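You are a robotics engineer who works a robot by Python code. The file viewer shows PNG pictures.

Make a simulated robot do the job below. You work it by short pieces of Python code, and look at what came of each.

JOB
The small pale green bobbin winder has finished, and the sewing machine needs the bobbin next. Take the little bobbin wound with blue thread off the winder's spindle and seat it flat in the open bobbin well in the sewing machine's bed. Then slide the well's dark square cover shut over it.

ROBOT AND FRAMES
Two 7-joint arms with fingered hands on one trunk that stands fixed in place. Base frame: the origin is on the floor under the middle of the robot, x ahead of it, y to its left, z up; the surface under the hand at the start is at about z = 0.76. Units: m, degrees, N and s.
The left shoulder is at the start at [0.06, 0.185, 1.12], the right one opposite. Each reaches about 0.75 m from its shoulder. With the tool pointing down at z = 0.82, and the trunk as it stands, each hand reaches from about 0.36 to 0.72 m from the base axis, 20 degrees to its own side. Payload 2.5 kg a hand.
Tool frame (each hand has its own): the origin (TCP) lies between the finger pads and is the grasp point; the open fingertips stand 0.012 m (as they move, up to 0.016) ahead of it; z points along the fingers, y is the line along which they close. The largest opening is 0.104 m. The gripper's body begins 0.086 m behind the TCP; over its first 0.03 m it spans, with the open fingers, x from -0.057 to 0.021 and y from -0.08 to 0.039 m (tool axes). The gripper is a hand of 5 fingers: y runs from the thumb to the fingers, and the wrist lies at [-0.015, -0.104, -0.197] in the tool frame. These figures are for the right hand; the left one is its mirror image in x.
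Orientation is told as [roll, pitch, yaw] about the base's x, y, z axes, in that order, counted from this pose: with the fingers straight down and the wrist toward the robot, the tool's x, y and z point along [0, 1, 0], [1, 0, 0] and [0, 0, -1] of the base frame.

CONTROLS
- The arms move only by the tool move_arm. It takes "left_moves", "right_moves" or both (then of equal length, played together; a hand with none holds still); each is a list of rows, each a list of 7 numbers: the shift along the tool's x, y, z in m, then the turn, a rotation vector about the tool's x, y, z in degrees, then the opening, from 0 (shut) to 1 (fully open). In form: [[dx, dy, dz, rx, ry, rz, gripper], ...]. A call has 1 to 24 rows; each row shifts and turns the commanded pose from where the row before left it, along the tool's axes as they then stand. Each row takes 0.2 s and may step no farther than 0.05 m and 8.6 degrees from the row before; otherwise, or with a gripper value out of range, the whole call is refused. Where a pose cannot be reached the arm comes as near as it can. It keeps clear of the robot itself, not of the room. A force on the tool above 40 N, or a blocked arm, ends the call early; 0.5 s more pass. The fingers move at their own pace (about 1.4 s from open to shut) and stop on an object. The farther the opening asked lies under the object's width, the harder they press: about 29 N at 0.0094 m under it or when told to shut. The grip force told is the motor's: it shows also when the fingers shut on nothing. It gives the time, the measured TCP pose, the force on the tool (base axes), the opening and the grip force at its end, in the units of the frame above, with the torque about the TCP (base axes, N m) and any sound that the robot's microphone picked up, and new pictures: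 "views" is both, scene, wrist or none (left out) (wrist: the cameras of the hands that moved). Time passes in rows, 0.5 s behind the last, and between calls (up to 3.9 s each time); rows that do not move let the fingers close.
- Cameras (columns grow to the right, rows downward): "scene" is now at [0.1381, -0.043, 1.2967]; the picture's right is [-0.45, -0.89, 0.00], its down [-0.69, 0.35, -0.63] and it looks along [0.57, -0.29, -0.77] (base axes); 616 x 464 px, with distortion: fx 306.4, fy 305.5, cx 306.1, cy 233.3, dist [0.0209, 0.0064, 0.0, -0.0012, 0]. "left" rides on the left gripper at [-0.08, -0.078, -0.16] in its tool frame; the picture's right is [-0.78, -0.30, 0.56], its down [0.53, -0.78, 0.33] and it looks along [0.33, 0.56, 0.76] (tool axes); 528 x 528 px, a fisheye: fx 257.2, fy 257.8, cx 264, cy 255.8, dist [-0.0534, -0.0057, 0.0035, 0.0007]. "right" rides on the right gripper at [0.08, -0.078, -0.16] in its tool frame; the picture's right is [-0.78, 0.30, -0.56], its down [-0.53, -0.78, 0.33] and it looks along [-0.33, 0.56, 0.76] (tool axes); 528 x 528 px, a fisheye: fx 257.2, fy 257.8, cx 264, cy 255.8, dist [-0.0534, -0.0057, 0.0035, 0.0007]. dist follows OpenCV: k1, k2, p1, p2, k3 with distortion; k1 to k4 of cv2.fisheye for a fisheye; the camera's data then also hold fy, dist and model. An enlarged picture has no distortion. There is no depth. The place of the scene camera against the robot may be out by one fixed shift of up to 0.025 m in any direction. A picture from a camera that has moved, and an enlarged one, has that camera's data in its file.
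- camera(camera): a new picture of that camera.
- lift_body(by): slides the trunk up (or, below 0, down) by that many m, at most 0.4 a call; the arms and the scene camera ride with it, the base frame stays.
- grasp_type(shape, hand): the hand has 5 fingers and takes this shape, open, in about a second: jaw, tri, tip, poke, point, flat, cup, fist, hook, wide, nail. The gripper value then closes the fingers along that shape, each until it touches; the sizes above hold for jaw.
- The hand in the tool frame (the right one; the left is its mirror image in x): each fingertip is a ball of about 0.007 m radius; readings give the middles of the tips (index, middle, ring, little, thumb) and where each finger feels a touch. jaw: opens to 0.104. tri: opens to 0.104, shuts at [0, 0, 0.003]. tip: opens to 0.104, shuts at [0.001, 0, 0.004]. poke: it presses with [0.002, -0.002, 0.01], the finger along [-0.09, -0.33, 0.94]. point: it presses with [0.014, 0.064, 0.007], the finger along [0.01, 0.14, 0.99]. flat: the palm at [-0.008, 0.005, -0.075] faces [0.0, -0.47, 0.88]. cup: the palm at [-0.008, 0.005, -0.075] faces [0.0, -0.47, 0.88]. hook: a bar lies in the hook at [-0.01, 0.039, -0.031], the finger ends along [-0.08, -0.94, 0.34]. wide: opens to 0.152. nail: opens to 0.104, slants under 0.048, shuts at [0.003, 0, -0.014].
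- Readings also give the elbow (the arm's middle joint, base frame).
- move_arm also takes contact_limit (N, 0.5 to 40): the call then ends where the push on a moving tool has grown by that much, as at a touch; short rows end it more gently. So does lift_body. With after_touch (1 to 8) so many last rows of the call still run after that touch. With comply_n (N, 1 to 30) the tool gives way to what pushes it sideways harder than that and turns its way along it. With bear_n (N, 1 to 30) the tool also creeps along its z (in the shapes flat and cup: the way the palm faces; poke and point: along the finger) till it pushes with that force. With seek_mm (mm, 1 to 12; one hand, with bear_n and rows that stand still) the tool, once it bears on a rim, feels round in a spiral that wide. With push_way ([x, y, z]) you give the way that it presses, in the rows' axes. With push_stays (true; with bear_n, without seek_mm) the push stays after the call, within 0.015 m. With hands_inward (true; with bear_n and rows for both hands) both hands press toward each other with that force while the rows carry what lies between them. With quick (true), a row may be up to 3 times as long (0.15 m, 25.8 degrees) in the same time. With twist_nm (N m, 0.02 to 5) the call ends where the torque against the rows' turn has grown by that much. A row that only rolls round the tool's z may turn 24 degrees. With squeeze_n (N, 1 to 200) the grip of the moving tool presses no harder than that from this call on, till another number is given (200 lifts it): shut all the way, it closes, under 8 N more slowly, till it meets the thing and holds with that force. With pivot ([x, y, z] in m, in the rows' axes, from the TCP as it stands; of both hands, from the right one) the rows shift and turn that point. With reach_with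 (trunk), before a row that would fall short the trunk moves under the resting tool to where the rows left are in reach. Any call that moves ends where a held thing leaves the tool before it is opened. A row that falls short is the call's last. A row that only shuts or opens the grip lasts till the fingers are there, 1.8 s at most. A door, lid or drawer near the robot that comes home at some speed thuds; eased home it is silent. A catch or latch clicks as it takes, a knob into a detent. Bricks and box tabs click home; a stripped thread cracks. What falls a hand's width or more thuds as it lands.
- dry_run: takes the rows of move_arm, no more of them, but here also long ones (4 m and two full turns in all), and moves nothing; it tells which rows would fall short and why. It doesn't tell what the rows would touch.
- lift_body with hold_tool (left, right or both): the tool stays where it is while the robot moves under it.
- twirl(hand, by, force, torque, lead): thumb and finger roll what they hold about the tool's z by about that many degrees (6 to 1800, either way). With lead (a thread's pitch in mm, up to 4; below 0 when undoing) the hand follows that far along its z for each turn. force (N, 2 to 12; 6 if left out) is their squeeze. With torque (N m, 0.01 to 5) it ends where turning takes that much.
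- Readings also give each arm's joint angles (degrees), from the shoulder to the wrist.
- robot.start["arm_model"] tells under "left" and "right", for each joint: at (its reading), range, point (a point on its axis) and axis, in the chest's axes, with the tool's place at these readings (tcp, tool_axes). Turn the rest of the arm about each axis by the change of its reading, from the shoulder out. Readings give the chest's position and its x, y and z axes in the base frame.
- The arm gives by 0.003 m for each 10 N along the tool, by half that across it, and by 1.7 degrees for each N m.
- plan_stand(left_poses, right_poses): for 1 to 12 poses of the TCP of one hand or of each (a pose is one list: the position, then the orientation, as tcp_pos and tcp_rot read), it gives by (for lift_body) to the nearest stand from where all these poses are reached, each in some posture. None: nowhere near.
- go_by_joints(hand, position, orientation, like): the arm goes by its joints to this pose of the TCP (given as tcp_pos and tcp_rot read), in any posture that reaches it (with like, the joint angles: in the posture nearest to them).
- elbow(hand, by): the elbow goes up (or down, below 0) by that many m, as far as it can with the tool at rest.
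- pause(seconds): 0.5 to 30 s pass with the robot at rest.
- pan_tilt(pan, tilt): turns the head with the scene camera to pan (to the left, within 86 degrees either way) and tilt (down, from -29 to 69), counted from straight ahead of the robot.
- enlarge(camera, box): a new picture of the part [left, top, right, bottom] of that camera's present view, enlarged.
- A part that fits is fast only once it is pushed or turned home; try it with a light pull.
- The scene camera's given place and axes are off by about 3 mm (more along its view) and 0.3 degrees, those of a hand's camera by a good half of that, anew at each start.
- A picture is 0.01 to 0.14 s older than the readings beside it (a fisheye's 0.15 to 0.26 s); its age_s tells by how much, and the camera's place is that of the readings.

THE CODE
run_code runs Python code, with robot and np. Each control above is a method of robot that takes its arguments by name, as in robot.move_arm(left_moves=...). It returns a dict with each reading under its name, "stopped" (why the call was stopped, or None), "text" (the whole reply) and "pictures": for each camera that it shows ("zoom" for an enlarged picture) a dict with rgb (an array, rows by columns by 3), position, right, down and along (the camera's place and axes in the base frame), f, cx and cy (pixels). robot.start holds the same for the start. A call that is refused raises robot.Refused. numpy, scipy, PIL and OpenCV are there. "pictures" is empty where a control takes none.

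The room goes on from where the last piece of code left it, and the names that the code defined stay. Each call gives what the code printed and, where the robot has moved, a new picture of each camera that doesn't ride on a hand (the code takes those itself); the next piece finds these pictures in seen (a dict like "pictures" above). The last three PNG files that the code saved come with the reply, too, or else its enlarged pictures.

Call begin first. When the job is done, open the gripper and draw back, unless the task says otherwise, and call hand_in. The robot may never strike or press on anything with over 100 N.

Request:
begin()

```text
The code runs in /workdir/runs/start0.
t: 0.0
left_tcp_pos: [0.5219, 0.1001, 1.093]
left_tcp_rot: [0.1, 0.2, 0.0]
left_force: [0.0, 0.0, 0.5]
left_wrist_torque: [0.01, 0.03, 0.0]
left_finger_gap: 0.1039
left_grip_force: 0.0
left_shape: jaw
left_fingertips: [[-0.0065, 0.0582, 0.0025], [0.0107, 0.0587, 0.0042], [0.0275, 0.0592, 0.0], [0.0436, 0.0568, -0.0188], [0.0, -0.0594, 0.0018]]
left_joint angles: [81.9, 18.2, -37.2, 90.6, 42.0, -115.8, 39.9]
left_elbow: [0.3207, 0.2598, 1.1002]
right_tcp_pos: [0.473, -0.2803, 1.1168]
right_tcp_rot: [-0.1, 0.1, 0.0]
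right_force: [0.1, -0.8, -0.4]
right_wrist_torque: [0.02, 0.02, 0.03]
right_finger_gap: 0.1035
right_grip_force: 0.1
right_shape: jaw
right_fingertips: [[0.0059, 0.0574, 0.0027], [-0.0102, 0.0589, 0.0045], [-0.0281, 0.0596, 0.0004], [-0.0428, 0.0566, -0.0191], [-0.0007, -0.059, 0.0023]]
right_joint angles: [88.9, 56.1, -42.8, 97.2, -109.1, 105.6, -150.1]
right_elbow: [0.2224, -0.3984, 1.1323]
trunk travel left (down, up): [-0.675, 0.175]
chest position: [0.0047, -0.0011, 1.1214]
chest axes: [[1.0, 0.0, -0.0042], [0.0, 1.0, 0.0011], [0.0042, -0.0011, 1.0]]
head pan, tilt: [-26.7, 50.4]
at 0 s; pictures: scene
```

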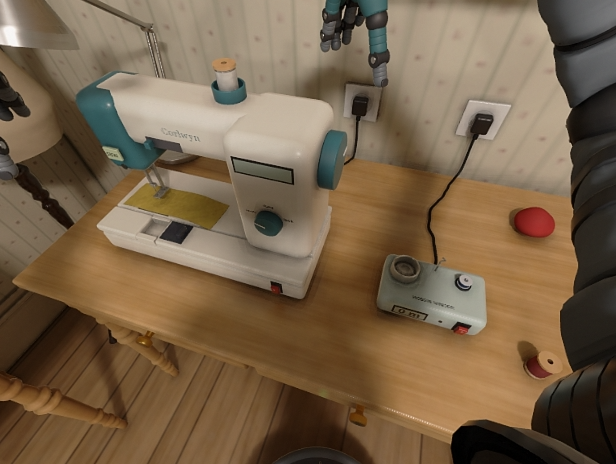

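```python
from PIL import Image
import json
print(robot.start.keys())
print(robot.start['arm_model'])
s=robot.start['pictures']['scene']
print({k:v for k,v in s.items() if k!='rgb'})
a=robot.enlarge(camera='scene',box=[370,235,500,345]); Image.fromarray(a['pictures']['zoom']['rgb']).save('a.png')
print(a['text'])
print({k:v for k,v in a['pictures']['zoom'].items() if k!='rgb'})
b=robot.enlarge(camera='scene',box=[110,170,240,270]); Image.fromarray(b['pictures']['zoom']['rgb']).save('b.png')
c=robot.camera(camera='right'); d=robot.camera(camera='left')
Image.fromarray(np.hstack([d['pictures']['left']['rgb'],c['pictures']['right']['rgb']])).save('c.png')
print({k:v for k,v in c['pictures']['right'].items() if k!='rgb'})
```

```text
dict_keys(['stopped', 'text', 't', 'left_tcp_pos', 'left_tcp_rot', 'left_force', 'left_wrist_torque', 'left_finger_gap', 'left_grip_force', 'left_shape', 'left_fingertips', 'left_joint angles', 'left_elbow', 'right_tcp_pos', 'right_tcp_rot', 'right_force', 'right_wrist_torque', 'right_finger_gap', 'right_grip_force', 'right_shape', 'right_fingertips', 'right_joint angles', 'right_elbow', 'trunk travel left (down, up)', 'chest position', 'chest axes', 'head pan, tilt', 'pictures', 'arm_model'])
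{'left': {'at': [81.95, 18.17, -37.16, 90.64, 41.95, -115.79, 39.88], 'range': [[-66.0, 170.0], [-23.0, 147.0], [-147.0, 147.0], [2.0, 144.0], [-164.0, 164.0], [-115.0, 115.0], [-172.0, 172.0]], 'point': [[0.0553, 0.126, 0.0001], [0.0553, 0.1862, 0.0], [0.1315, 0.2114, -0.0105], [0.3153, 0.2589, -0.0197], [0.3574, 0.2179, 0.0404], [0.4068, 0.118, 0.1732], [0.4402, 0.1179, 0.1295]], 'axis': [[0.0, -1.0, 0.0011], [0.1359, 0.0011, 0.9907], [-0.9413, -0.3117, 0.1295], [0.1641, -0.7579, -0.6314], [-0.2845, 0.5765, -0.766], [-0.5094, -0.7677, -0.3887], [-0.6075, 0.0009, 0.7943]], 'slides': [False, False, False, False, False, False, False], 'tcp': [0.5126, 0.1028, -0.0232], 'tool_axes': [[0.0, 1.0, -0.0011], [1.0, 0.0, 0.0071], [0.0071, -0.0011, -1.0]]}, 'right': {'at': [88.87, 56.06, -42.76, 97.2, -109.1, 105.58, -150.14], 'range': [[-66.0, 170.0], [-23.0, 147.0], [-147.0, 147.0], [2.0, 144.0], [-164.0, 164.0], [-115.0, 115.0], [-172.0, 172.0]], 'point': [[0.0553, -0.1236, 0.0003], [0.0553, -0.1838, 0.0004], [0.1005, -0.251, -0.0002], [0.2175, -0.4002, 0.0128], [0.2708, -0.3765, 0.0732], [0.3576, -0.2931, 0.1981], [0.391, -0.2932, 0.1544]], 'axis': [[0.0, -1.0, 0.0011], [-0.0155, -0.0011, -0.9999], [0.5583, -0.8296, -0.0078], [-0.5985, -0.4092, 0.6887], [0.5001, 0.4808, 0.7202], [-0.3956, 0.8667, -0.3039], [0.6077, -0.0012, -0.7942]], 'slides': [False, False, False, False, False, False, False], 'tcp': [0.4634, -0.2784, 0.0016], 'tool_axes': [[-0.0002, 1.0, -0.0016], [1.0, 0.0002, 0.0074], [0.0074, -0.0016, -1.0]]}}
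{'position': array([ 0.1381, -0.043 ,  1.2967]), 'right': array([-0.4497, -0.8932,  0.0009]), 'down': array([-0.691 ,  0.3472, -0.634 ]), 'along': array([ 0.566 , -0.2858, -0.7733]), 'f': 306.4, 'cx': 306.1, 'cy': 233.3, 'fy': 305.5, 'dist': array([ 0.0209,  0.0064,  0.    , -0.0012,  0.    ]), 'model': 'radial', 'age_s': 0.093}
4.20 times; it has an f, cx and cy of its own
{'position': array([ 0.1381, -0.043 ,  1.2967]), 'right': array([-0.4497, -0.8932,  0.0009]), 'down': array([-0.691 ,  0.3472, -0.634 ]), 'along': array([ 0.566 , -0.2858, -0.7733]), 'f': 1287.2, 'cx': -230.5, 'cy': -7.2, 'age_s': 0.093}
{'position': array([ 0.3962, -0.2011,  1.2766]), 'right': array([ 0.296 , -0.7772,  0.5553]), 'down': array([-0.7768, -0.5341, -0.3335]), 'along': array([ 0.5558, -0.3326, -0.7619]), 'f': 257.2, 'cx': 264.0, 'cy': 255.8, 'fy': 257.8, 'dist': array([-0.0534, -0.0057,  0.0035,  0.0007]), 'model': 'fisheye', 'age_s': 0.154}
at 0 s; pictures: a.png, b.png, c.png
```

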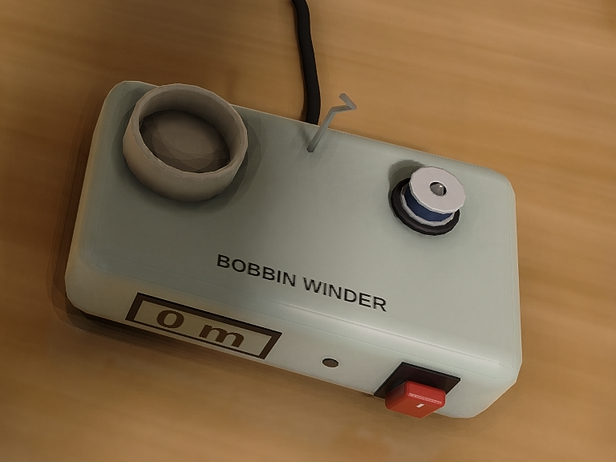

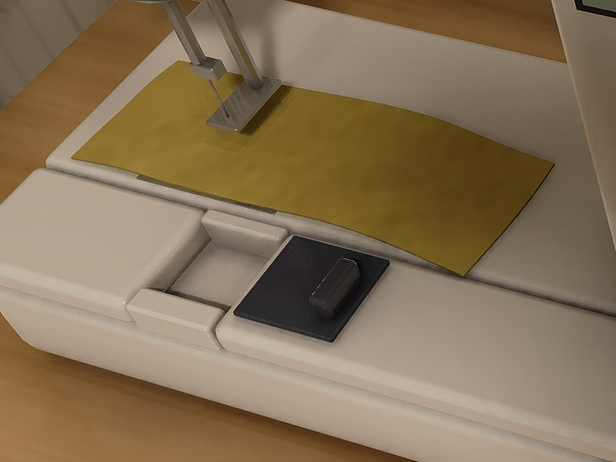

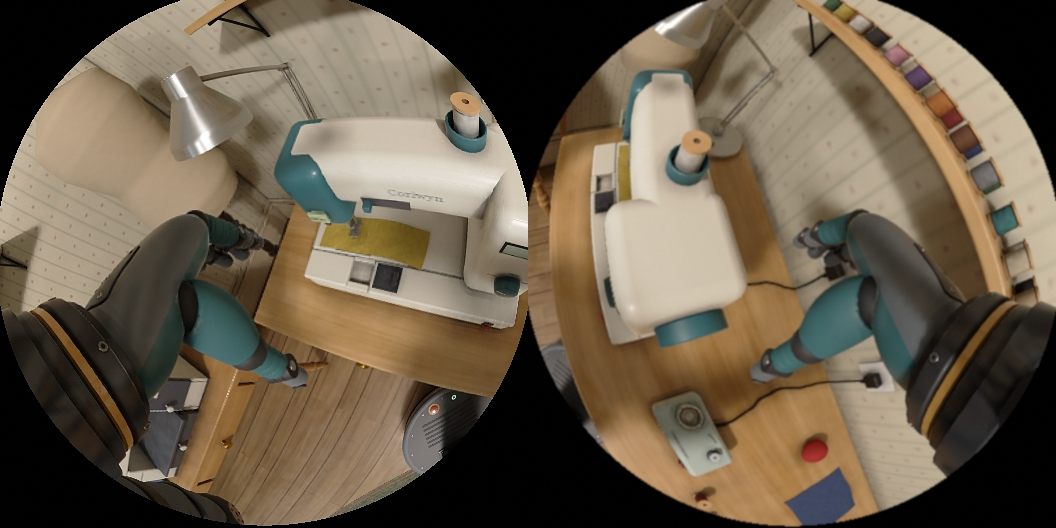

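```python
import cv2
from scipy.spatial.transform import Rotation as Rot
np.set_printoptions(precision=4,suppress=True,linewidth=150)
def ray(p,u,v):
    f=p['f']; fy=p.get('fy',f)
    K=np.array([[f,0,p['cx']],[0,fy,p['cy']],[0,0,1.]])
    m=p.get('model')
    pt=np.array([[[u,v]]],float)
    if m=='fisheye':
        x,y=cv2.fisheye.undistortPoints(pt,K,np.array(p['dist'],float))[0,0]
    elif m=='radial':
        x,y=cv2.undistortPoints(pt,K,np.array(p['dist'],float))[0,0]
    else:
        x,y=(u-p['cx'])/f,(v-p['cy'])/fy
    d=x*np.array(p['right'])+y*np.array(p['down'])+np.array(p['along'])
    return np.array(p['position'],float),d/np.linalg.norm(d)
def proj(p,P):
    P=np.atleast_2d(P)-np.array(p['position'])
    c=np.stack([P@p['right'],P@p['down'],P@p['along']],1)
    f=p['f']; fy=p.get('fy',f)
    K=np.array([[f,0,p['cx']],[0,fy,p['cy']],[0,0,1.]])
    m=p.get('model')
    if m=='fisheye':
        r=np.hypot(c[:,0],c[:,1]); th=np.arctan2(r,c[:,2]); k=p['dist']
        td=th*(1+k[0]*th**2+k[1]*th**4+k[2]*th**6+k[3]*th**8)
        return np.stack([f*td*c[:,0]/r+p['cx'],fy*td*c[:,1]/r+p['cy']],1)
    if m=='radial':
        return cv2.projectPoints(c,np.zeros(3),np.zeros(3),K,np.array(p['dist'],float))[0][:,0]
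    return np.stack([f*c[:,0]/c[:,2]+p['cx'],fy*c[:,1]/c[:,2]+p['cy']],1)
def onz(p,u,v,z):
    o,d=ray(p,u,v); return o+d*(z-o[2])/d[2]
def tri(obs):
    A=np.zeros((3,3));b=np.zeros(3);rs=[ray(*o) for o in obs]
    for o,d in rs:
        M=np.eye(3)-np.outer(d,d);A+=M;b+=M@o
    P=np.linalg.solve(A,b)
    return P,[round(float(np.linalg.norm(np.cross(P-o,d))),4) for o,d in rs]
def zoom(cam,box,fn=None):
    r=robot.enlarge(camera=cam,box=[int(round(x)) for x in box]); p=r['pictures']['zoom']
    if fn: Image.fromarray(p['rgb']).save(fn)
    return p
R0=np.array([[0,1,0],[1,0,0],[0,0,-1.]]).T
def Rof(rpy): return Rot.from_euler('xyz',rpy,degrees=True).as_matrix()@R0
def rpyof(R): return Rot.from_matrix(R@R0.T).as_euler('xyz',degrees=True)
sA=a['pictures']['zoom']; sB=b['pictures']['zoom']
lB=zoom('left',[320,220,440,320],'a.png')
rA=zoom('right',[110,380,220,490],'b.png')
rB=zoom('right',[40,150,120,230],'c.png')
for p in (lB,rA,rB): print({k:v for k,v in p.items() if k!='rgb'},p['rgb'].shape)
```

```text
{'position': array([0.4438, 0.0214, 1.2517]), 'right': array([-0.2959, -0.7759, -0.5571]), 'down': array([-0.7771,  0.5347, -0.332 ]), 'along': array([ 0.5555,  0.3348, -0.7611]), 'f': 803.8, 'cx': -178.6, 'cy': 205.3, 'age_s': 0.195} (528, 528, 3)
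{'position': array([ 0.3962, -0.2011,  1.2766]), 'right': array([ 0.296 , -0.7772,  0.5553]), 'down': array([-0.7768, -0.5341, -0.3335]), 'along': array([ 0.5558, -0.3326, -0.7619]), 'f': 270.3, 'cx': 579.5, 'cy': -51.8, 'age_s': 0.154} (528, 528, 3)
{'position': array([ 0.3962, -0.2011,  1.2766]), 'right': array([ 0.296 , -0.7772,  0.5553]), 'down': array([-0.7768, -0.5341, -0.3335]), 'along': array([ 0.5558, -0.3326, -0.7619]), 'f': 634.3, 'cx': 936.6, 'cy': 521.2, 'age_s': 0.154} (528, 528, 3)
at 0 s; pictures: a.png, b.png, c.png
```

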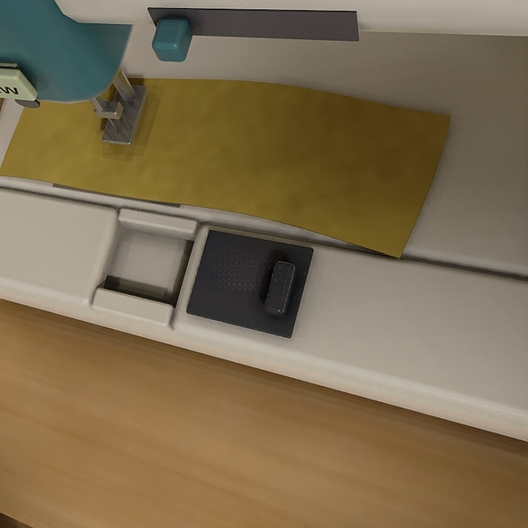

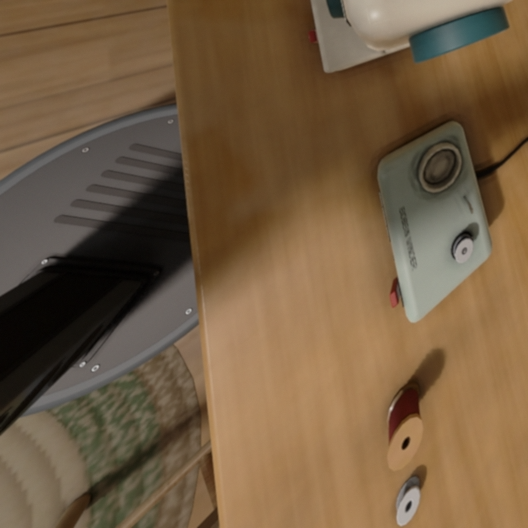

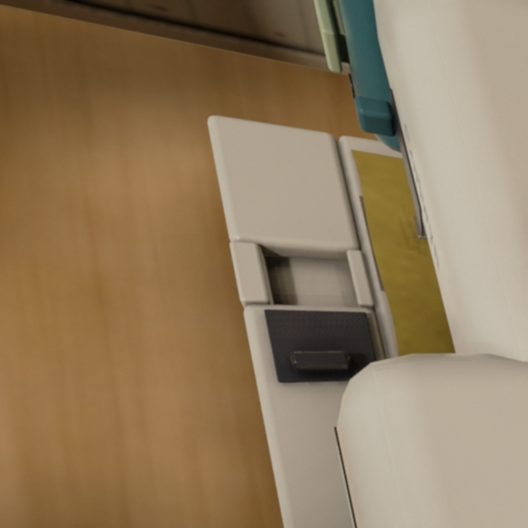

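```python
print('BL',tri([(lB,209,230),(rB,367,313)]),tri([(lB,209,230),(sB,292,236)]))
print('FL',tri([(lB,187,314),(rB,265,310)]),tri([(lB,187,314),(sB,233,313)]))
print('FR',tri([(lB,291,337),(rB,279,382)]),tri([(lB,291,337),(sB,332,342)]))
print('BR',tri([(lB,314,248),(sB,390,261)]))
print('bob',tri([(sA,437,188),(rA,463,250)]))
print(robot.start['text'])
```

```text
BL (array([0.6069, 0.0114, 0.8244]), [0.0031, 0.0031]) (array([0.5872, 0.0103, 0.8699]), [0.0027, 0.0027])
FL (array([0.5747, 0.0425, 0.8254]), [0.0038, 0.0038]) (array([0.5583, 0.0386, 0.869 ]), [0.0024, 0.0024])
FR (array([0.5421, 0.0092, 0.8269]), [0.0032, 0.0032]) (array([0.531 , 0.0083, 0.8644]), [0.0026, 0.0026])
BR (array([ 0.5592, -0.0207,  0.8665]), [0.0036, 0.0036])
bob (array([ 0.2567, -0.3905,  0.8536]), [0.0068, 0.0068])
t: 0.0
left_tcp_pos: [0.5219, 0.1001, 1.093]
left_tcp_rot: [0.1, 0.2, 0.0]
left_force: [0.0, 0.0, 0.5]
left_wrist_torque: [0.01, 0.03, 0.0]
left_finger_gap: 0.1039
left_grip_force: 0.0
left_shape: jaw
left_fingertips: [[-0.0065, 0.0582, 0.0025], [0.0107, 0.0587, 0.0042], [0.0275, 0.0592, 0.0], [0.0436, 0.0568, -0.0188], [0.0, -0.0594, 0.0018]]
left_joint angles: [81.9, 18.2, -37.2, 90.6, 42.0, -115.8, 39.9]
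left_elbow: [0.3207, 0.2598, 1.1002]
right_tcp_pos: [0.473, -0.2803, 1.1168]
right_tcp_rot: [-0.1, 0.1, 0.0]
right_force: [0.1, -0.8, -0.4]
right_wrist_torque: [0.02, 0.02, 0.03]
right_finger_gap: 0.1035
right_grip_force: 0.1
right_shape: jaw
right_fingertips: [[0.0059, 0.0574, 0.0027], [-0.0102, 0.0589, 0.0045], [-0.0281, 0.0596, 0.0004], [-0.0428, 0.0566, -0.0191], [-0.0007, -0.059, 0.0023]]
right_joint angles: [88.9, 56.1, -42.8, 97.2, -109.1, 105.6, -150.1]
right_elbow: [0.2224, -0.3984, 1.1323]
trunk travel left (down, up): [-0.675, 0.175]
chest position: [0.0047, -0.0011, 1.1214]
chest axes: [[1.0, 0.0, -0.0042], [0.0, 1.0, 0.0011], [0.0042, -0.0011, 1.0]]
head pan, tilt: [-26.7, 50.4]
at 0 s; pictures: none, as the robot has not moved
```

```python
last=dict(robot.start)
def upd(r):
    global last
    for k,v in r.items(): last[k]=v
    return r
def pose(h): return np.array(last[h+'_tcp_pos'],float),Rof(last[h+'_tcp_rot'])
def mkrows(p0,Ra,p1,Rb,g,step=0.03,astep=6,nmin=1):
    p1=np.array(p1,float)
    rv=Rot.from_matrix(Ra.T@Rb).as_rotvec()
    n=max(nmin,int(np.ceil(np.linalg.norm(p1-p0)/step)),int(np.ceil(np.degrees(np.linalg.norm(rv))/astep)))
    rows=[]
    for i in range(n):
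        Ri=Ra@Rot.from_rotvec(rv*i/n).as_matrix()
        rows.append([*map(float,Ri.T@((p1-p0)/n)),*map(float,np.degrees(rv/n)),float(g)])
    return rows
def path(h,wps,g,**k):
    p,R=pose(h); rows=[]
    for q,r in wps:
        Rn=R if r is None else (Rof(r) if np.shape(r)==(3,) else r)
        q=p if q is None else np.array(q,float)
        rows+=mkrows(p,R,q,Rn,g,**k); p,R=q,Rn
    return rows
def show(r,h):
    print('stopped',r.get('stopped'),'| t',r.get('t'),*[f"{k}={r.get(h+'_'+k)}" for k in ('tcp_pos','tcp_rot','force','finger_gap','grip_force','joint angles','elbow')],sep='  ')
    for k in r:
        if any(w in k for w in('sound','touch','short','heard')): print('  ',k,r[k])
def go(h,wps,g,step=0.03,astep=6,nmin=1,quiet=False,**kw):
    rows=path(h,wps,g,step=step,astep=astep,nmin=nmin)
    for i in range(0,len(rows),24):
        r=upd(robot.move_arm(**{h+'_moves':rows[i:i+24]},**kw))
        if r['stopped']: break
    if not quiet: show(r,h)
    return r
def dry(h,wps,g=1,**k):
    rows=path(h,wps,g,step=0.05,astep=8,**k)
    r=robot.dry_run(**{h+'_moves':rows[:24]}); print(len(rows),r['text']); return r
r1=upd(robot.pan_tilt(pan=5,tilt=35)); S1=r1['pictures']['scene']; Image.fromarray(S1['rgb']).save('a.png')
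r2=upd(robot.pan_tilt(pan=-55,tilt=30)); S2=r2['pictures']['scene']; Image.fromarray(S2['rgb']).save('b.png')
r3=upd(robot.pan_tilt(pan=-45,tilt=58)); S3=r3['pictures']['scene']
print(r3['text'])
```

```text
t: 4.4
left_tcp_pos: [0.5215, 0.0999, 1.0927]
left_tcp_rot: [0.1, 0.2, 0.0]
left_force: [0.4, 0.9, -0.8]
left_wrist_torque: [0.02, 0.02, 0.01]
left_finger_gap: 0.1039
left_grip_force: 0.1
left_shape: jaw
left_fingertips: [[-0.0065, 0.0582, 0.0025], [0.0107, 0.0587, 0.0042], [0.0275, 0.0592, 0.0], [0.0436, 0.0568, -0.0188], [0.0, -0.0594, 0.0018]]
left_joint angles: [81.9, 18.1, -37.2, 90.7, 41.9, -115.9, 39.9]
left_elbow: [0.3207, 0.2598, 1.1002]
right_tcp_pos: [0.4726, -0.2803, 1.1165]
right_tcp_rot: [0.0, 0.1, 0.0]
right_force: [-1.0, -0.1, 0.0]
right_wrist_torque: [-0.01, -0.02, 0.01]
right_finger_gap: 0.1035
right_grip_force: 0.1
right_shape: jaw
right_fingertips: [[0.0059, 0.0574, 0.0027], [-0.0102, 0.0589, 0.0045], [-0.0281, 0.0596, 0.0004], [-0.0428, 0.0566, -0.0191], [-0.0007, -0.059, 0.0023]]
right_joint angles: [88.8, 56.1, -42.7, 97.2, -109.0, 105.6, -150.1]
right_elbow: [0.2214, -0.4019, 1.1287]
trunk travel left (down, up): [-0.675, 0.175]
chest position: [0.0047, -0.0011, 1.1214]
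chest axes: [[1.0, 0.0, -0.0042], [0.0, 1.0, 0.0011], [0.0042, -0.0011, 1.0]]
head pan, tilt: [-45.1, 58.0]
at 4 s; pictures: scene, a.png, b.png
```

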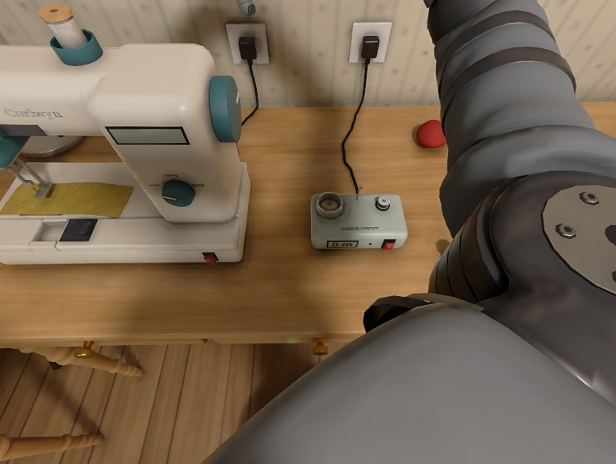

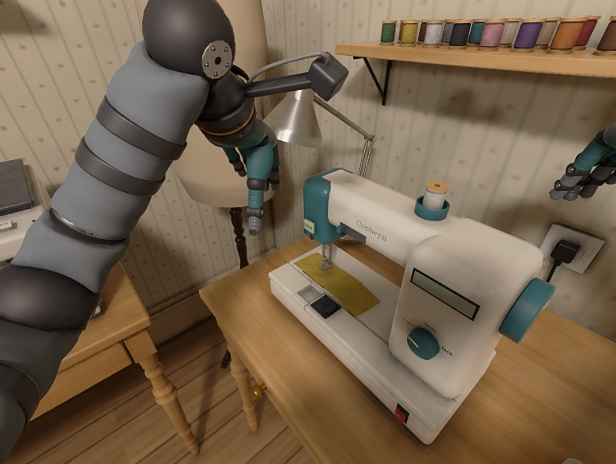

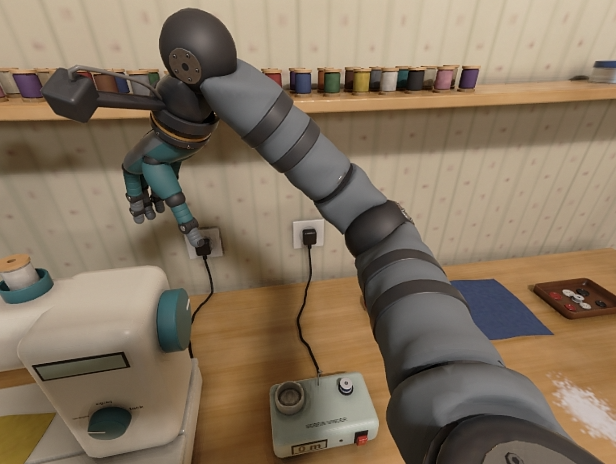

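```python
L0=robot.camera(camera='left')['pictures']['left']
dry('left',[([0.50,0.14,0.95],[0,0,0])])
r=go('left',[([0.50,0.14,0.95],[0,0,0])],1,views='wrist',contact_limit=None) if False else go('left',[([0.50,0.14,0.95],[0,0,0])],1,views='wrist')
L1=robot.camera(camera='left')['pictures']['left']
Image.fromarray(L1['rgb']).resize((1056,1056),Image.LANCZOS).save('a.png')
c=proj(L1,[0.595,0.03,0.825])[0]; print(c)
lB1=zoom('left',[c[0]-55,c[1]-55,c[0]+55,c[1]+55],'b.png')
```

```text
3 every row is in reach
left fingertips at the last pose, as now bent (base frame): [[0.557, 0.135, 0.947], [0.558, 0.152, 0.946], [0.559, 0.169, 0.95], [0.556, 0.184, 0.969], [0.44, 0.141, 0.948]]
stopped  None  | t  6.4  tcp_pos=[0.4996, 0.141, 0.9497]  tcp_rot=[-0.2, -0.1, -0.1]  force=[0.1, 0.3, 0.4]  finger_gap=0.1039  grip_force=0.2  joint angles=[61.1, 38.5, -46.8, 110.6, 43.6, -96.7, 49.5]  elbow=[0.2584, 0.3434, 1.0279]
[367.1849 211.9501]
at 6 s; pictures: scene, a.png, b.png
```

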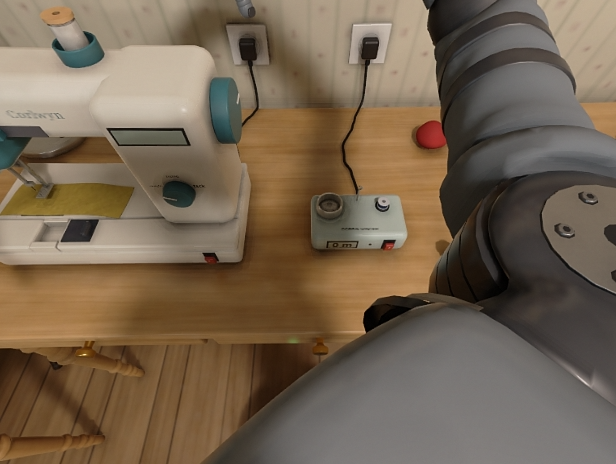

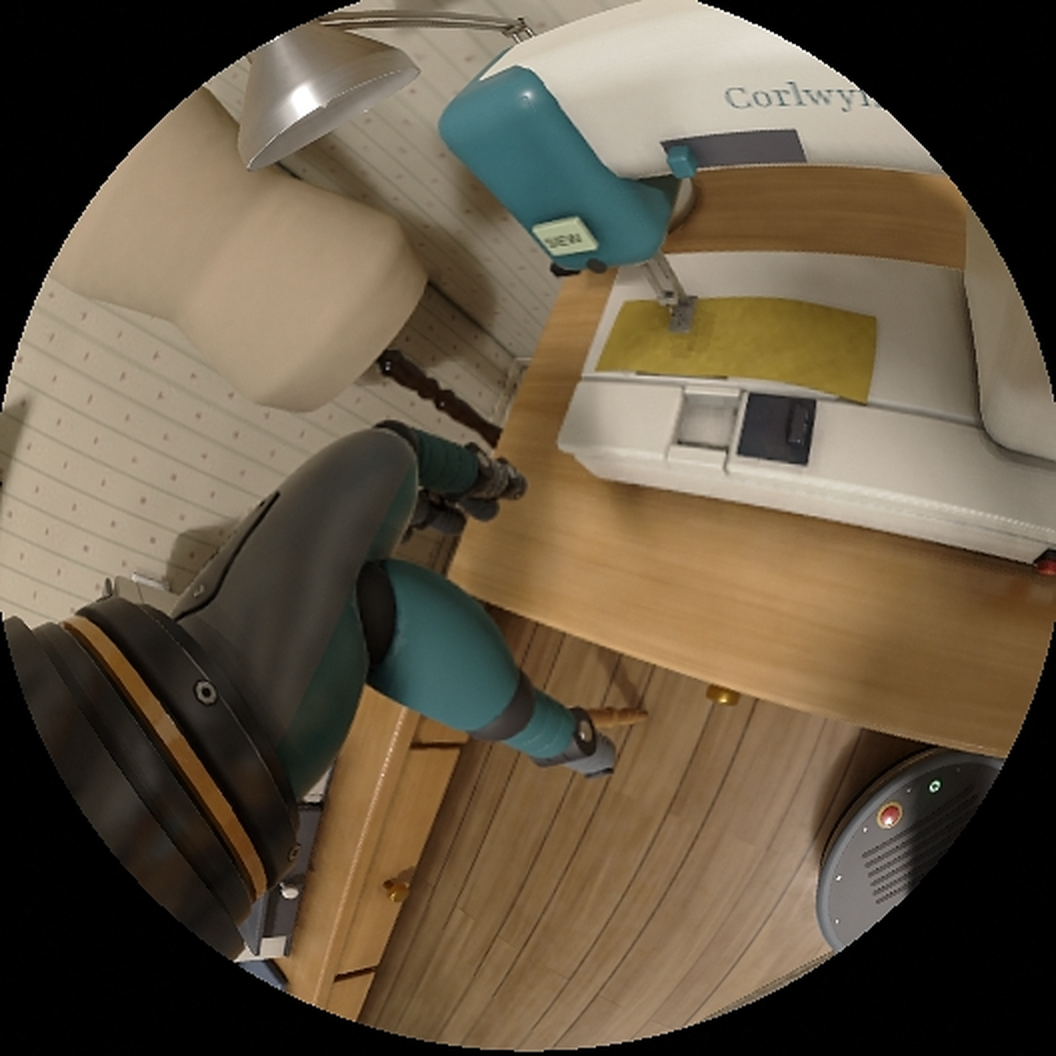

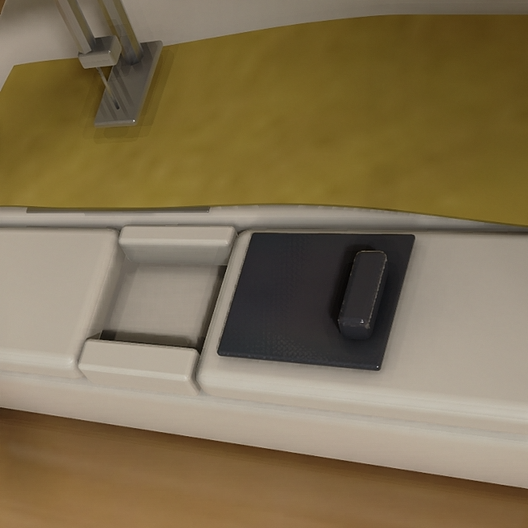

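```python
Image.fromarray(L0['rgb']).resize((1056,1056),Image.LANCZOS).save('a.png')
for n,a_,b_ in [('BL',(209,230),(252,233)),('BR',(314,248),(415,234)),('FR',(291,337),(380,369)),('FL',(187,314),(217,354))]:
    print(n,tri([(lB,*a_),(lB1,*b_)]))
```

```text
BL (array([0.5969, 0.0123, 0.8421]), [0.0001, 0.0001])
BR (array([ 0.5657, -0.0197,  0.8417]), [0.0, 0.0])
FR (array([0.536 , 0.0102, 0.8394]), [0.0, 0.0])
FL (array([0.5655, 0.0423, 0.8435]), [0.0, 0.0])
at 6 s; pictures: a.png
```

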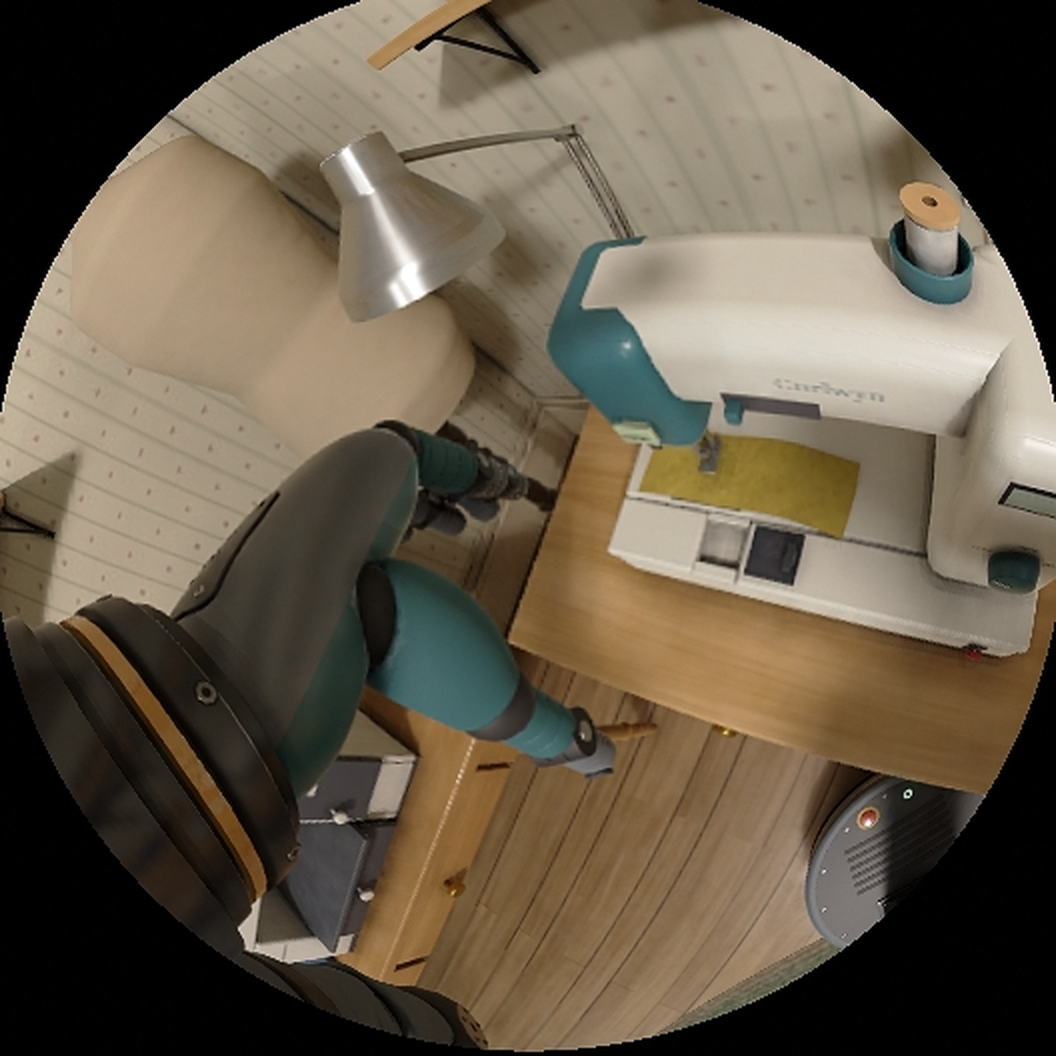

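```python
u=np.array([0.70,0.714,0]);u/=np.linalg.norm(u); w=np.array([u[1],-u[0],0])
def uw(P): return np.array([P@u,P@w,P[2]])
for n,a_,b_ in [('SEW',(637,432),(563,238)),('slider',(733,412),(681,160)),('C',(780,386),(737,98)),('plateTR',(819,402),(797,129)),('lamp',(355,320),(252,168)),('lampR',(505,230),(420,68)),('foot',(707,472),(680,331)),('bedFL',(609,550),(558,446)),('tableFL',(510,642),(447,580)),('switch',(975,655),(1046,567))]:
    P,e=tri([(L0,a_[0]/2,a_[1]/2),(L1,b_[0]/2,b_[1]/2)]); print(n,P,uw(P),e)
print(uw(np.array([0.5969, 0.0123, 0.8421])),uw(np.array([0.536 , 0.0102, 0.8394])))
```

```text
SEW [0.6514 0.0496 0.9706] [0.4915 0.4304 0.9706] [0.0009, 0.0009]
slider [ 0.6015 -0.0089  1.0014] [0.4148 0.4357 1.0014] [0.0, 0.0]
C [ 0.5822 -0.0359  1.0259] [0.382  0.4408 1.0259] [0.0008, 0.0008]
plateTR [ 0.5719 -0.052   1.0072] [0.3632 0.4448 1.0072] [0.0002, 0.0002]
lamp [0.7804 0.1595 1.1094] [0.6602 0.4456 1.1094] [0.0004, 0.0004]
lampR [0.7922 0.0354 1.0768] [0.5799 0.5409 1.0768] [0.0003, 0.0003]
foot [0.6557 0.024  0.8596] [0.4762 0.4514 0.8596] [0.0005, 0.0005]
bedFL [0.6594 0.1423 0.8307] [0.5632 0.3712 0.8307] [0.0001, 0.0001]
tableFL [0.6515 0.3059 0.7795] [0.6745 0.2511 0.7795] [0.0017, 0.0017]
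switch [ 0.3937 -0.115   0.7856] [0.1935 0.3616 0.7856] [0.003, 0.003]
[0.4267 0.4176 0.8421] [0.3825 0.3756 0.8394]
at 6 s; pictures: none, as the robot has not moved
```

```python
dry('left',[([0.57,0.21,0.93],[0,0,-45])])
r=go('left',[([0.57,0.21,0.93],[0,0,-45])],1)
robot.pause(seconds=0.5)
L2=robot.camera(camera='left')['pictures']['left']
Image.fromarray(L2['rgb']).resize((1056,1056),Image.LANCZOS).save('a.png')
c=proj(L2,[0.585,0.025,0.84])[0]; print(c)
lB2=zoom('left',[c[0]-50,c[1]-50,c[0]+50,c[1]+50],'b.png')
```

```text
6 every row is in reach
left fingertips at the last pose, as now bent (base frame): [[0.606, 0.166, 0.927], [0.619, 0.177, 0.926], [0.632, 0.188, 0.93], [0.64, 0.201, 0.95], [0.528, 0.252, 0.928]]
stopped  None  | t  8.5  tcp_pos=[0.5701, 0.2104, 0.9324]  tcp_rot=[0.1, -0.1, -44.9]  force=[-0.9, 0.0, 0.0]  finger_gap=0.1039  grip_force=0.0  joint angles=[65.8, 39.0, -41.2, 69.1, 76.0, -78.5, -27.7]  elbow=[0.267, 0.3463, 1.0485]
[348.5363 170.365 ]
at 9 s; pictures: scene, a.png, b.png
```

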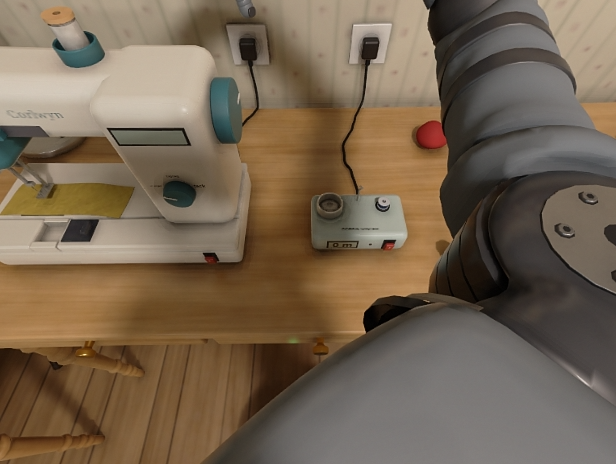

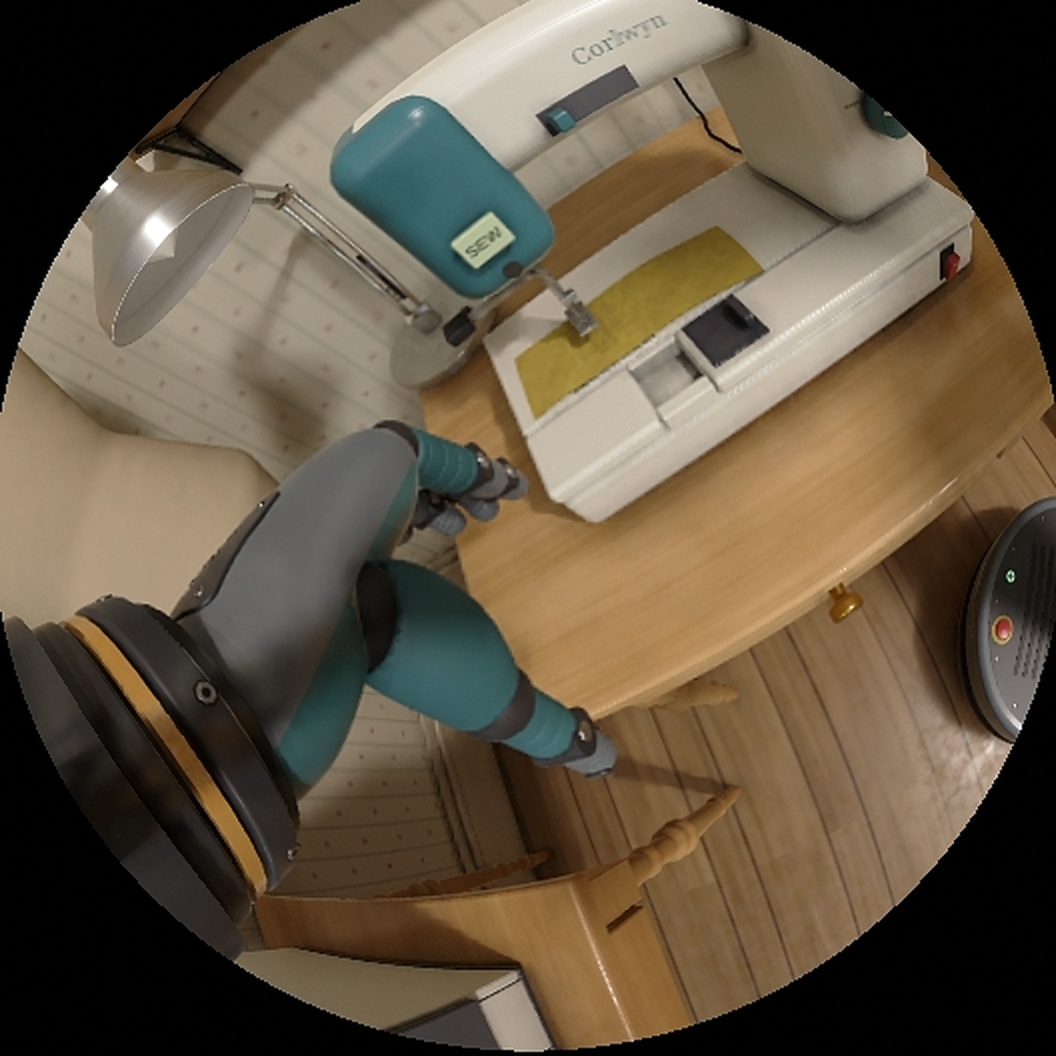

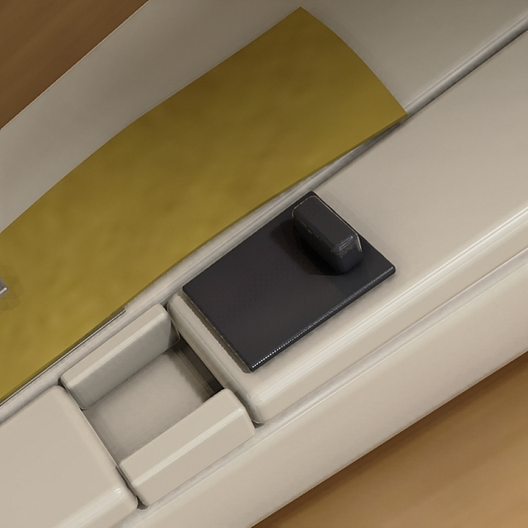

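```python
for n,a_,b_,c_ in [('BL',(209,230),(252,233),(182,287)),('BR',(314,248),(415,234),(312,191)),('FR',(291,337),(380,369),(396,268)),('FL',(187,314),(217,354),(251,369))]:
    P,e=tri([(lB,*a_),(lB1,*b_),(lB2,*c_)]); P2,e2=tri([(lB1,*b_),(lB2,*c_)]);print(n,P,uw(P),e,P2,e2)
for n,a_,b_,c_ in [('SEW',(637,432),(563,238),(484,241)),('slider',(733,412),(681,160),(562,122)),('C',(780,386),(737,98),(579,56)),('plateTR',(819,402),(797,129),(626,64)),('foot',(707,472),(680,331),(588,333)),('switch',(975,655),(1046,567),(951,264))]:
    P,e=tri([(L0,a_[0]/2,a_[1]/2),(L1,b_[0]/2,b_[1]/2),(L2,c_[0]/2,c_[1]/2)]); print(n,P,uw(P),e)
print(robot.plan_stand(right_poses=[[0.26,-0.41,0.83,0,0,-45],[0.6,0.04,0.85,0,0,45]])['text'])
dry('right',[([0.36,-0.36,1.1],[0,0,-25]),([0.27,-0.42,0.95],[0,0,-45])])
```

```text
BL [0.5998 0.012  0.8369] [0.4285 0.42   0.8369] [0.0009, 0.0008, 0.0006] [0.6014 0.0109 0.8351] [0.0001, 0.0001]
BR [ 0.5684 -0.0207  0.8356] [0.3832 0.4204 0.8356] [0.001, 0.0009, 0.0006] [ 0.5699 -0.0221  0.8336] [0.0002, 0.0002]
FR [0.5377 0.0098 0.8351] [0.3835 0.3771 0.8351] [0.0007, 0.0005, 0.0006] [0.5386 0.009  0.8337] [0.0002, 0.0002]
FL [0.569  0.0424 0.8363] [0.4286 0.3766 0.8363] [0.0013, 0.0008, 0.001] [0.5706 0.0416 0.8344] [0.0001, 0.0001]
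SEW [0.6509 0.0495 0.9707] [0.491  0.4301 0.9707] [0.0008, 0.0011, 0.0005]
slider [ 0.604  -0.0095  0.9984] [0.4161 0.4379 0.9984] [0.0006, 0.0014, 0.001]
C [ 0.5843 -0.0365  1.0244] [0.383  0.4428 1.0244] [0.001, 0.0014, 0.0011]
plateTR [ 0.5722 -0.0523  1.0065] [0.3632 0.4452 1.0065] [0.0003, 0.0004, 0.0004]
foot [0.6639 0.0239 0.849 ] [0.4818 0.4573 0.849 ] [0.002, 0.0021, 0.0015]
switch [ 0.395  -0.1114  0.7952] [0.197  0.3601 0.7952] [0.0034, 0.003, 0.0012]
by: None
8 every row is in reach
right fingertips at the last pose, as now bent (base frame): [[0.314, -0.457, 0.947], [0.303, -0.469, 0.945], [0.291, -0.481, 0.949], [0.279, -0.491, 0.968], [0.227, -0.378, 0.947]]
at 9 s; pictures: scene
```

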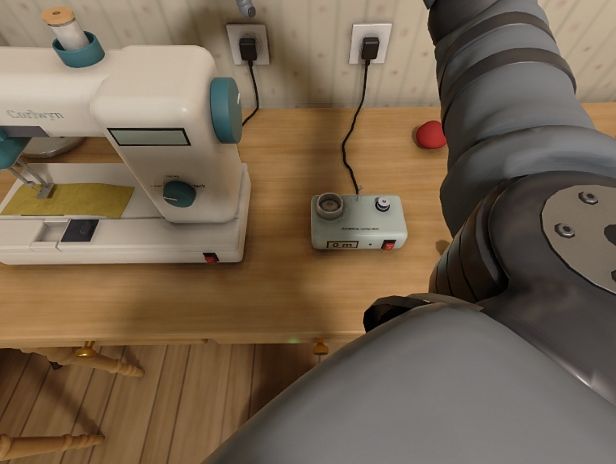

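```python
def Ryt(yaw,tilt,tx=0):
    # tilt>0: wrist goes toward tool +x (camera side for right hand)
    return Rof([0,0,yaw])@Rot.from_euler('y',-tilt,degrees=True).as_matrix()@Rot.from_euler('x',tx,degrees=True).as_matrix()
print(Ryt(45,30), -Ryt(45,30)[:,2]@w)
well=0.455*u+0.398*w+[0,0,0.84]; print(well)
bob=np.array([0.26,-0.42,0.83])
for tilt in (0,15,25,35):
    print('tilt',tilt)
    print(' well',[(y,robot.plan_stand(right_poses=[[*map(float,well),*map(float,rpyof(Ryt(y,tilt)))]]).get('by')) for y in (0,15,30,45,60)])
    print(' bob ',[(y,robot.plan_stand(right_poses=[[*map(float,bob),*map(float,rpyof(Ryt(y,tilt)))]]).get('by')) for y in (-90,-60,-45,-20,0,20,45)])
```

```text
[[-0.6124  0.7071  0.3536]
 [ 0.6124  0.7071 -0.3536]
 [-0.5     0.     -0.866 ]] -0.49997549440045563
[0.6027 0.0463 0.84  ]
tilt 0
 well [(0, -0.1), (15, -0.1), (30, -0.1), (45, None), (60, None)]
 bob  [(-90, 0.0), (-60, 0.0), (-45, 0.0), (-20, 0.0), (0, 0.0), (20, 0.0), (45, 0.0)]
tilt 15
 well [(0, None), (15, -0.1), (30, -0.1), (45, -0.1), (60, -0.1)]
 bob  [(-90, 0.0), (-60, 0.0), (-45, 0.0), (-20, 0.0), (0, 0.0), (20, 0.0), (45, 0.0)]
tilt 25
 well [(0, None), (15, None), (30, -0.1), (45, -0.1), (60, -0.1)]
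 bob  [(-90, 0.0), (-60, 0.0), (-45, 0.0), (-20, 0.0), (0, 0.0), (20, 0.0), (45, 0.0)]
tilt 35
 well [(0, None), (15, None), (30, -0.1), (45, -0.1), (60, -0.1)]
 bob  [(-90, 0.0), (-60, 0.0), (-45, 0.0), (-20, 0.0), (0, 0.0), (20, 0.0), (45, 0.0)]
at 9 s; pictures: scene
```

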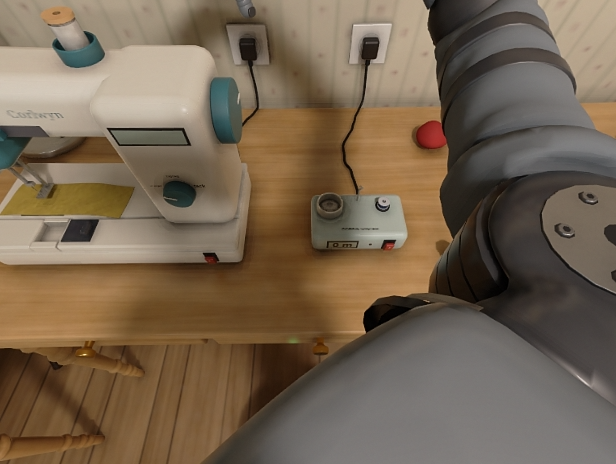

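```python
from scipy.optimize import least_squares
AM=robot.start['arm_model']
def fk(h,q,cp=None,dz=0):
    m=AM[h]; cp=np.array(last['chest position'] if cp is None else cp)+[0,0,dz]; C=np.array(last['chest axes']).T
    T=np.eye(4); pts=[]
    for i in range(7):
        p=np.array(m['point'][i]); ax=np.array(m['axis'][i]); ax/=np.linalg.norm(ax)
        pts.append(T[:3,:3]@p+T[:3,3])
        Ri=Rot.from_rotvec(ax*np.radians(q[i]-m['at'][i])).as_matrix()
        Ti=np.eye(4);Ti[:3,:3]=Ri;Ti[:3,3]=p-Ri@p; T=T@Ti
    tcp=T[:3,:3]@np.array(m['tcp'])+T[:3,3]; R=T[:3,:3]@np.array(m['tool_axes']).T
    return cp+C@tcp,C@R,np.array([cp+C@p for p in pts])
print(fk('left',last['left_joint angles'])[0],pose('left')[0])
def ik(h,P,R,q0,q3=None,dz=0):
    lo,hi=np.array(AM[h]['range']).T
    def res(q):
        p,Rr,_=fk(h,q,dz=dz)
        return np.r_[(p-P)*100,Rot.from_matrix(R.T@Rr).as_rotvec()*20,(0 if q3 is None else (q[2]-q3)*0.05),(q-q0)*1e-4]
    s=least_squares(res,np.clip(q0,lo+1,hi-1),bounds=(lo,hi))
    return s.x,np.linalg.norm(res(s.x)[:6])
qr=np.array(last['right_joint angles'])
for dz in (0,-0.05,-0.1):
  for yaw,tilt in ((45,20),(45,30),(60,25)):
    for q3 in (-90,-70,-50,-30,-10):
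        q,e=ik('right',well,Ryt(yaw,tilt),qr,q3,dz)
        pts=fk('right',q,dz=dz)[2]
        print(dz,yaw,tilt,q.round(0),round(e,2),'elbow',uw(pts[3]).round(3),'wrist',uw(pts[5]).round(3))
```

```text
[0.5653 0.2124 0.9337] [0.5701 0.2104 0.9324]
0 45 20 [  78.    3.  -90.   56. -127.   50. -167.] 0.0 elbow [0.098 0.357 1.066] wrist [0.351 0.344 1.03 ]
0 45 20 [  71.    3.  -76.   57. -138.   55. -172.] 0.17 elbow [0.095 0.35  1.038] wrist [0.35  0.342 1.03 ]
0 45 20 [  68.    3.  -72.   58. -142.   57. -172.] 0.54 elbow [0.092 0.348 1.028] wrist [0.348 0.339 1.029]
0 45 20 [  66.    2.  -69.   59. -146.   59. -172.] 0.86 elbow [0.091 0.345 1.021] wrist [0.346 0.336 1.028]
0 45 20 [  65.    2.  -66.   60. -149.   60. -172.] 1.15 elbow [0.09  0.342 1.014] wrist [0.345 0.333 1.027]
0 45 30 [  76.    2.  -90.   60. -143.   55. -161.] 0.0 elbow [0.102 0.351 1.056] wrist [0.352 0.311 1.018]
0 45 30 [  65.    0.  -71.   60. -156.   61. -172.] 0.01 elbow [0.097 0.335 1.015] wrist [0.351 0.311 1.018]
0 45 30 [  64.   -0.  -68.   61. -158.   62. -172.] 0.3 elbow [0.096 0.333 1.01 ] wrist [0.35  0.309 1.017]
0 45 30 [  63.   -0.  -67.   62. -160.   62. -172.] 0.57 elbow [0.095 0.331 1.005] wrist [0.349 0.307 1.016]
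0 45 30 [  61.   -1.  -65.   62. -162.   63. -172.] 0.83 elbow [0.094 0.328 1.   ] wrist [0.348 0.305 1.015]
0 60 25 [  85.    7. -105.   63. -120.   37. -172.] 0.68 elbow [0.087 0.374 1.092] wrist [0.332 0.35  1.022]
0 60 25 [  81.    9.  -98.   64. -126.   40. -172.] 1.05 elbow [0.082 0.376 1.078] wrist [0.329 0.346 1.02 ]
0 60 25 [  78.    9.  -94.   66. -130.   43. -172.] 1.39 elbow [0.078 0.376 1.066] wrist [0.327 0.343 1.019]
0 60 25 [  76.   10.  -90.   67. -134.   45. -172.] 1.69 elbow [0.075 0.375 1.057] wrist [0.326 0.34  1.018]
0 60 25 [  74.   10.  -87.   68. -137.   46. -172.] 1.97 elbow [0.073 0.374 1.049] wrist [0.324 0.337 1.017]
-0.05 45 20 [  85.    5.  -90.   60. -122.   54. -167.] 0.0 elbow [0.097 0.365 1.046] wrist [0.351 0.344 1.03 ]
-0.05 45 20 [  77.    4.  -76.   60. -133.   61. -172.] 0.16 elbow [0.095 0.36  1.015] wrist [0.35  0.342 1.03 ]
-0.05 45 20 [  74.    4.  -71.   62. -138.   63. -172.] 0.54 elbow [0.094 0.358 1.004] wrist [0.348 0.339 1.029]
-0.05 45 20 [  72.    4.  -68.   63. -141.   64. -172.] 0.86 elbow [0.093 0.355 0.996] wrist [0.346 0.336 1.028]
-0.05 45 20 [  70.    3.  -66.   64. -144.   66. -172.] 1.14 elbow [0.093 0.353 0.989] wrist [0.345 0.334 1.027]
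-0.05 45 30 [  83.    3.  -90.   64. -136.   59. -162.] 0.0 elbow [0.101 0.36  1.037] wrist [0.352 0.311 1.018]
-0.05 45 30 [  72.    2.  -71.   64. -150.   66. -172.] 0.02 elbow [0.099 0.348 0.993] wrist [0.351 0.311 1.018]
-0.05 45 30 [  70.    1.  -69.   65. -152.   67. -172.] 0.32 elbow [0.099 0.346 0.987] wrist [0.35  0.309 1.017]
-0.05 45 30 [  69.    1.  -67.   66. -154.   68. -172.] 0.58 elbow [0.098 0.344 0.982] wrist [0.349 0.307 1.016]
-0.05 45 30 [  68.    1.  -66.   66. -156.   69. -172.] 0.83 elbow [0.097 0.342 0.977] wrist [0.348 0.306 1.015]
-0.05 60 25 [  92.    9. -105.   67. -114.   40. -172.] 0.83 elbow [0.083 0.379 1.077] wrist [0.331 0.348 1.021]
-0.05 60 25 [  88.   10.  -99.   69. -120.   44. -172.] 1.19 elbow [0.079 0.382 1.06 ] wrist [0.329 0.345 1.019]
-0.05 60 25 [  85.   11.  -94.   70. -125.   47. -172.] 1.51 elbow [0.076 0.383 1.047] wrist [0.327 0.342 1.018]
-0.05 60 25 [  82.   11.  -90.   71. -128.   49. -172.] 1.81 elbow [0.074 0.383 1.037] wrist [0.325 0.339 1.017]
-0.05 60 25 [  80.   11.  -87.   72. -131.   51. -172.] 2.08 elbow [0.073 0.383 1.028] wrist [0.324 0.337 1.016]
-0.1 45 20 [  91.    5.  -90.   61. -116.   58. -169.] 0.0 elbow [0.097 0.367 1.028] wrist [0.351 0.344 1.03 ]
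-0.1 45 20 [  84.    5.  -76.   62. -127.   64. -172.] 0.22 elbow [0.097 0.365 0.997] wrist [0.35  0.342 1.03 ]
-0.1 45 20 [  81.    4.  -72.   63. -132.   67. -172.] 0.61 elbow [0.097 0.364 0.985] wrist [0.347 0.338 1.028]
-0.1 45 20 [  78.    4.  -68.   65. -136.   69. -172.] 0.93 elbow [0.096 0.362 0.975] wrist [0.345 0.336 1.027]
-0.1 45 20 [  77.    4.  -66.   66. -139.   70. -172.] 1.22 elbow [0.096 0.36  0.968] wrist [0.344 0.334 1.026]
-0.1 45 30 [  89.    4.  -90.   66. -129.   62. -163.] 0.0 elbow [0.101 0.363 1.02 ] wrist [0.352 0.311 1.018]
-0.1 45 30 [  79.    2.  -72.   66. -143.   70. -172.] 0.05 elbow [0.103 0.356 0.977] wrist [0.351 0.311 1.018]
-0.1 45 30 [  77.    2.  -70.   67. -145.   71. -172.] 0.36 elbow [0.102 0.354 0.969] wrist [0.349 0.309 1.017]
-0.1 45 30 [  76.    2.  -68.   68. -148.   72. -172.] 0.63 elbow [0.102 0.353 0.964] wrist [0.348 0.307 1.016]
-0.1 45 30 [  75.    2.  -67.   68. -150.   73. -172.] 0.89 elbow [0.102 0.351 0.958] wrist [0.347 0.306 1.015]
-0.1 60 25 [ 100.    9. -107.   70. -108.   42. -172.] 1.18 elbow [0.079 0.379 1.062] wrist [0.328 0.345 1.019]
-0.1 60 25 [  95.   11. -100.   71. -114.   46. -172.] 1.48 elbow [0.076 0.384 1.044] wrist [0.327 0.342 1.017]
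-0.1 60 25 [  92.   11.  -94.   72. -119.   50. -172.] 1.78 elbow [0.074 0.386 1.03 ] wrist [0.325 0.339 1.016]
-0.1 60 25 [  89.   12.  -90.   73. -123.   52. -172.] 2.06 elbow [0.073 0.387 1.018] wrist [0.324 0.337 1.015]
-0.1 60 25 [  87.   12.  -87.   74. -126.   55. -172.] 2.33 elbow [0.072 0.387 1.009] wrist [0.322 0.334 1.014]
at 9 s; pictures: none, as the robot has not moved
```

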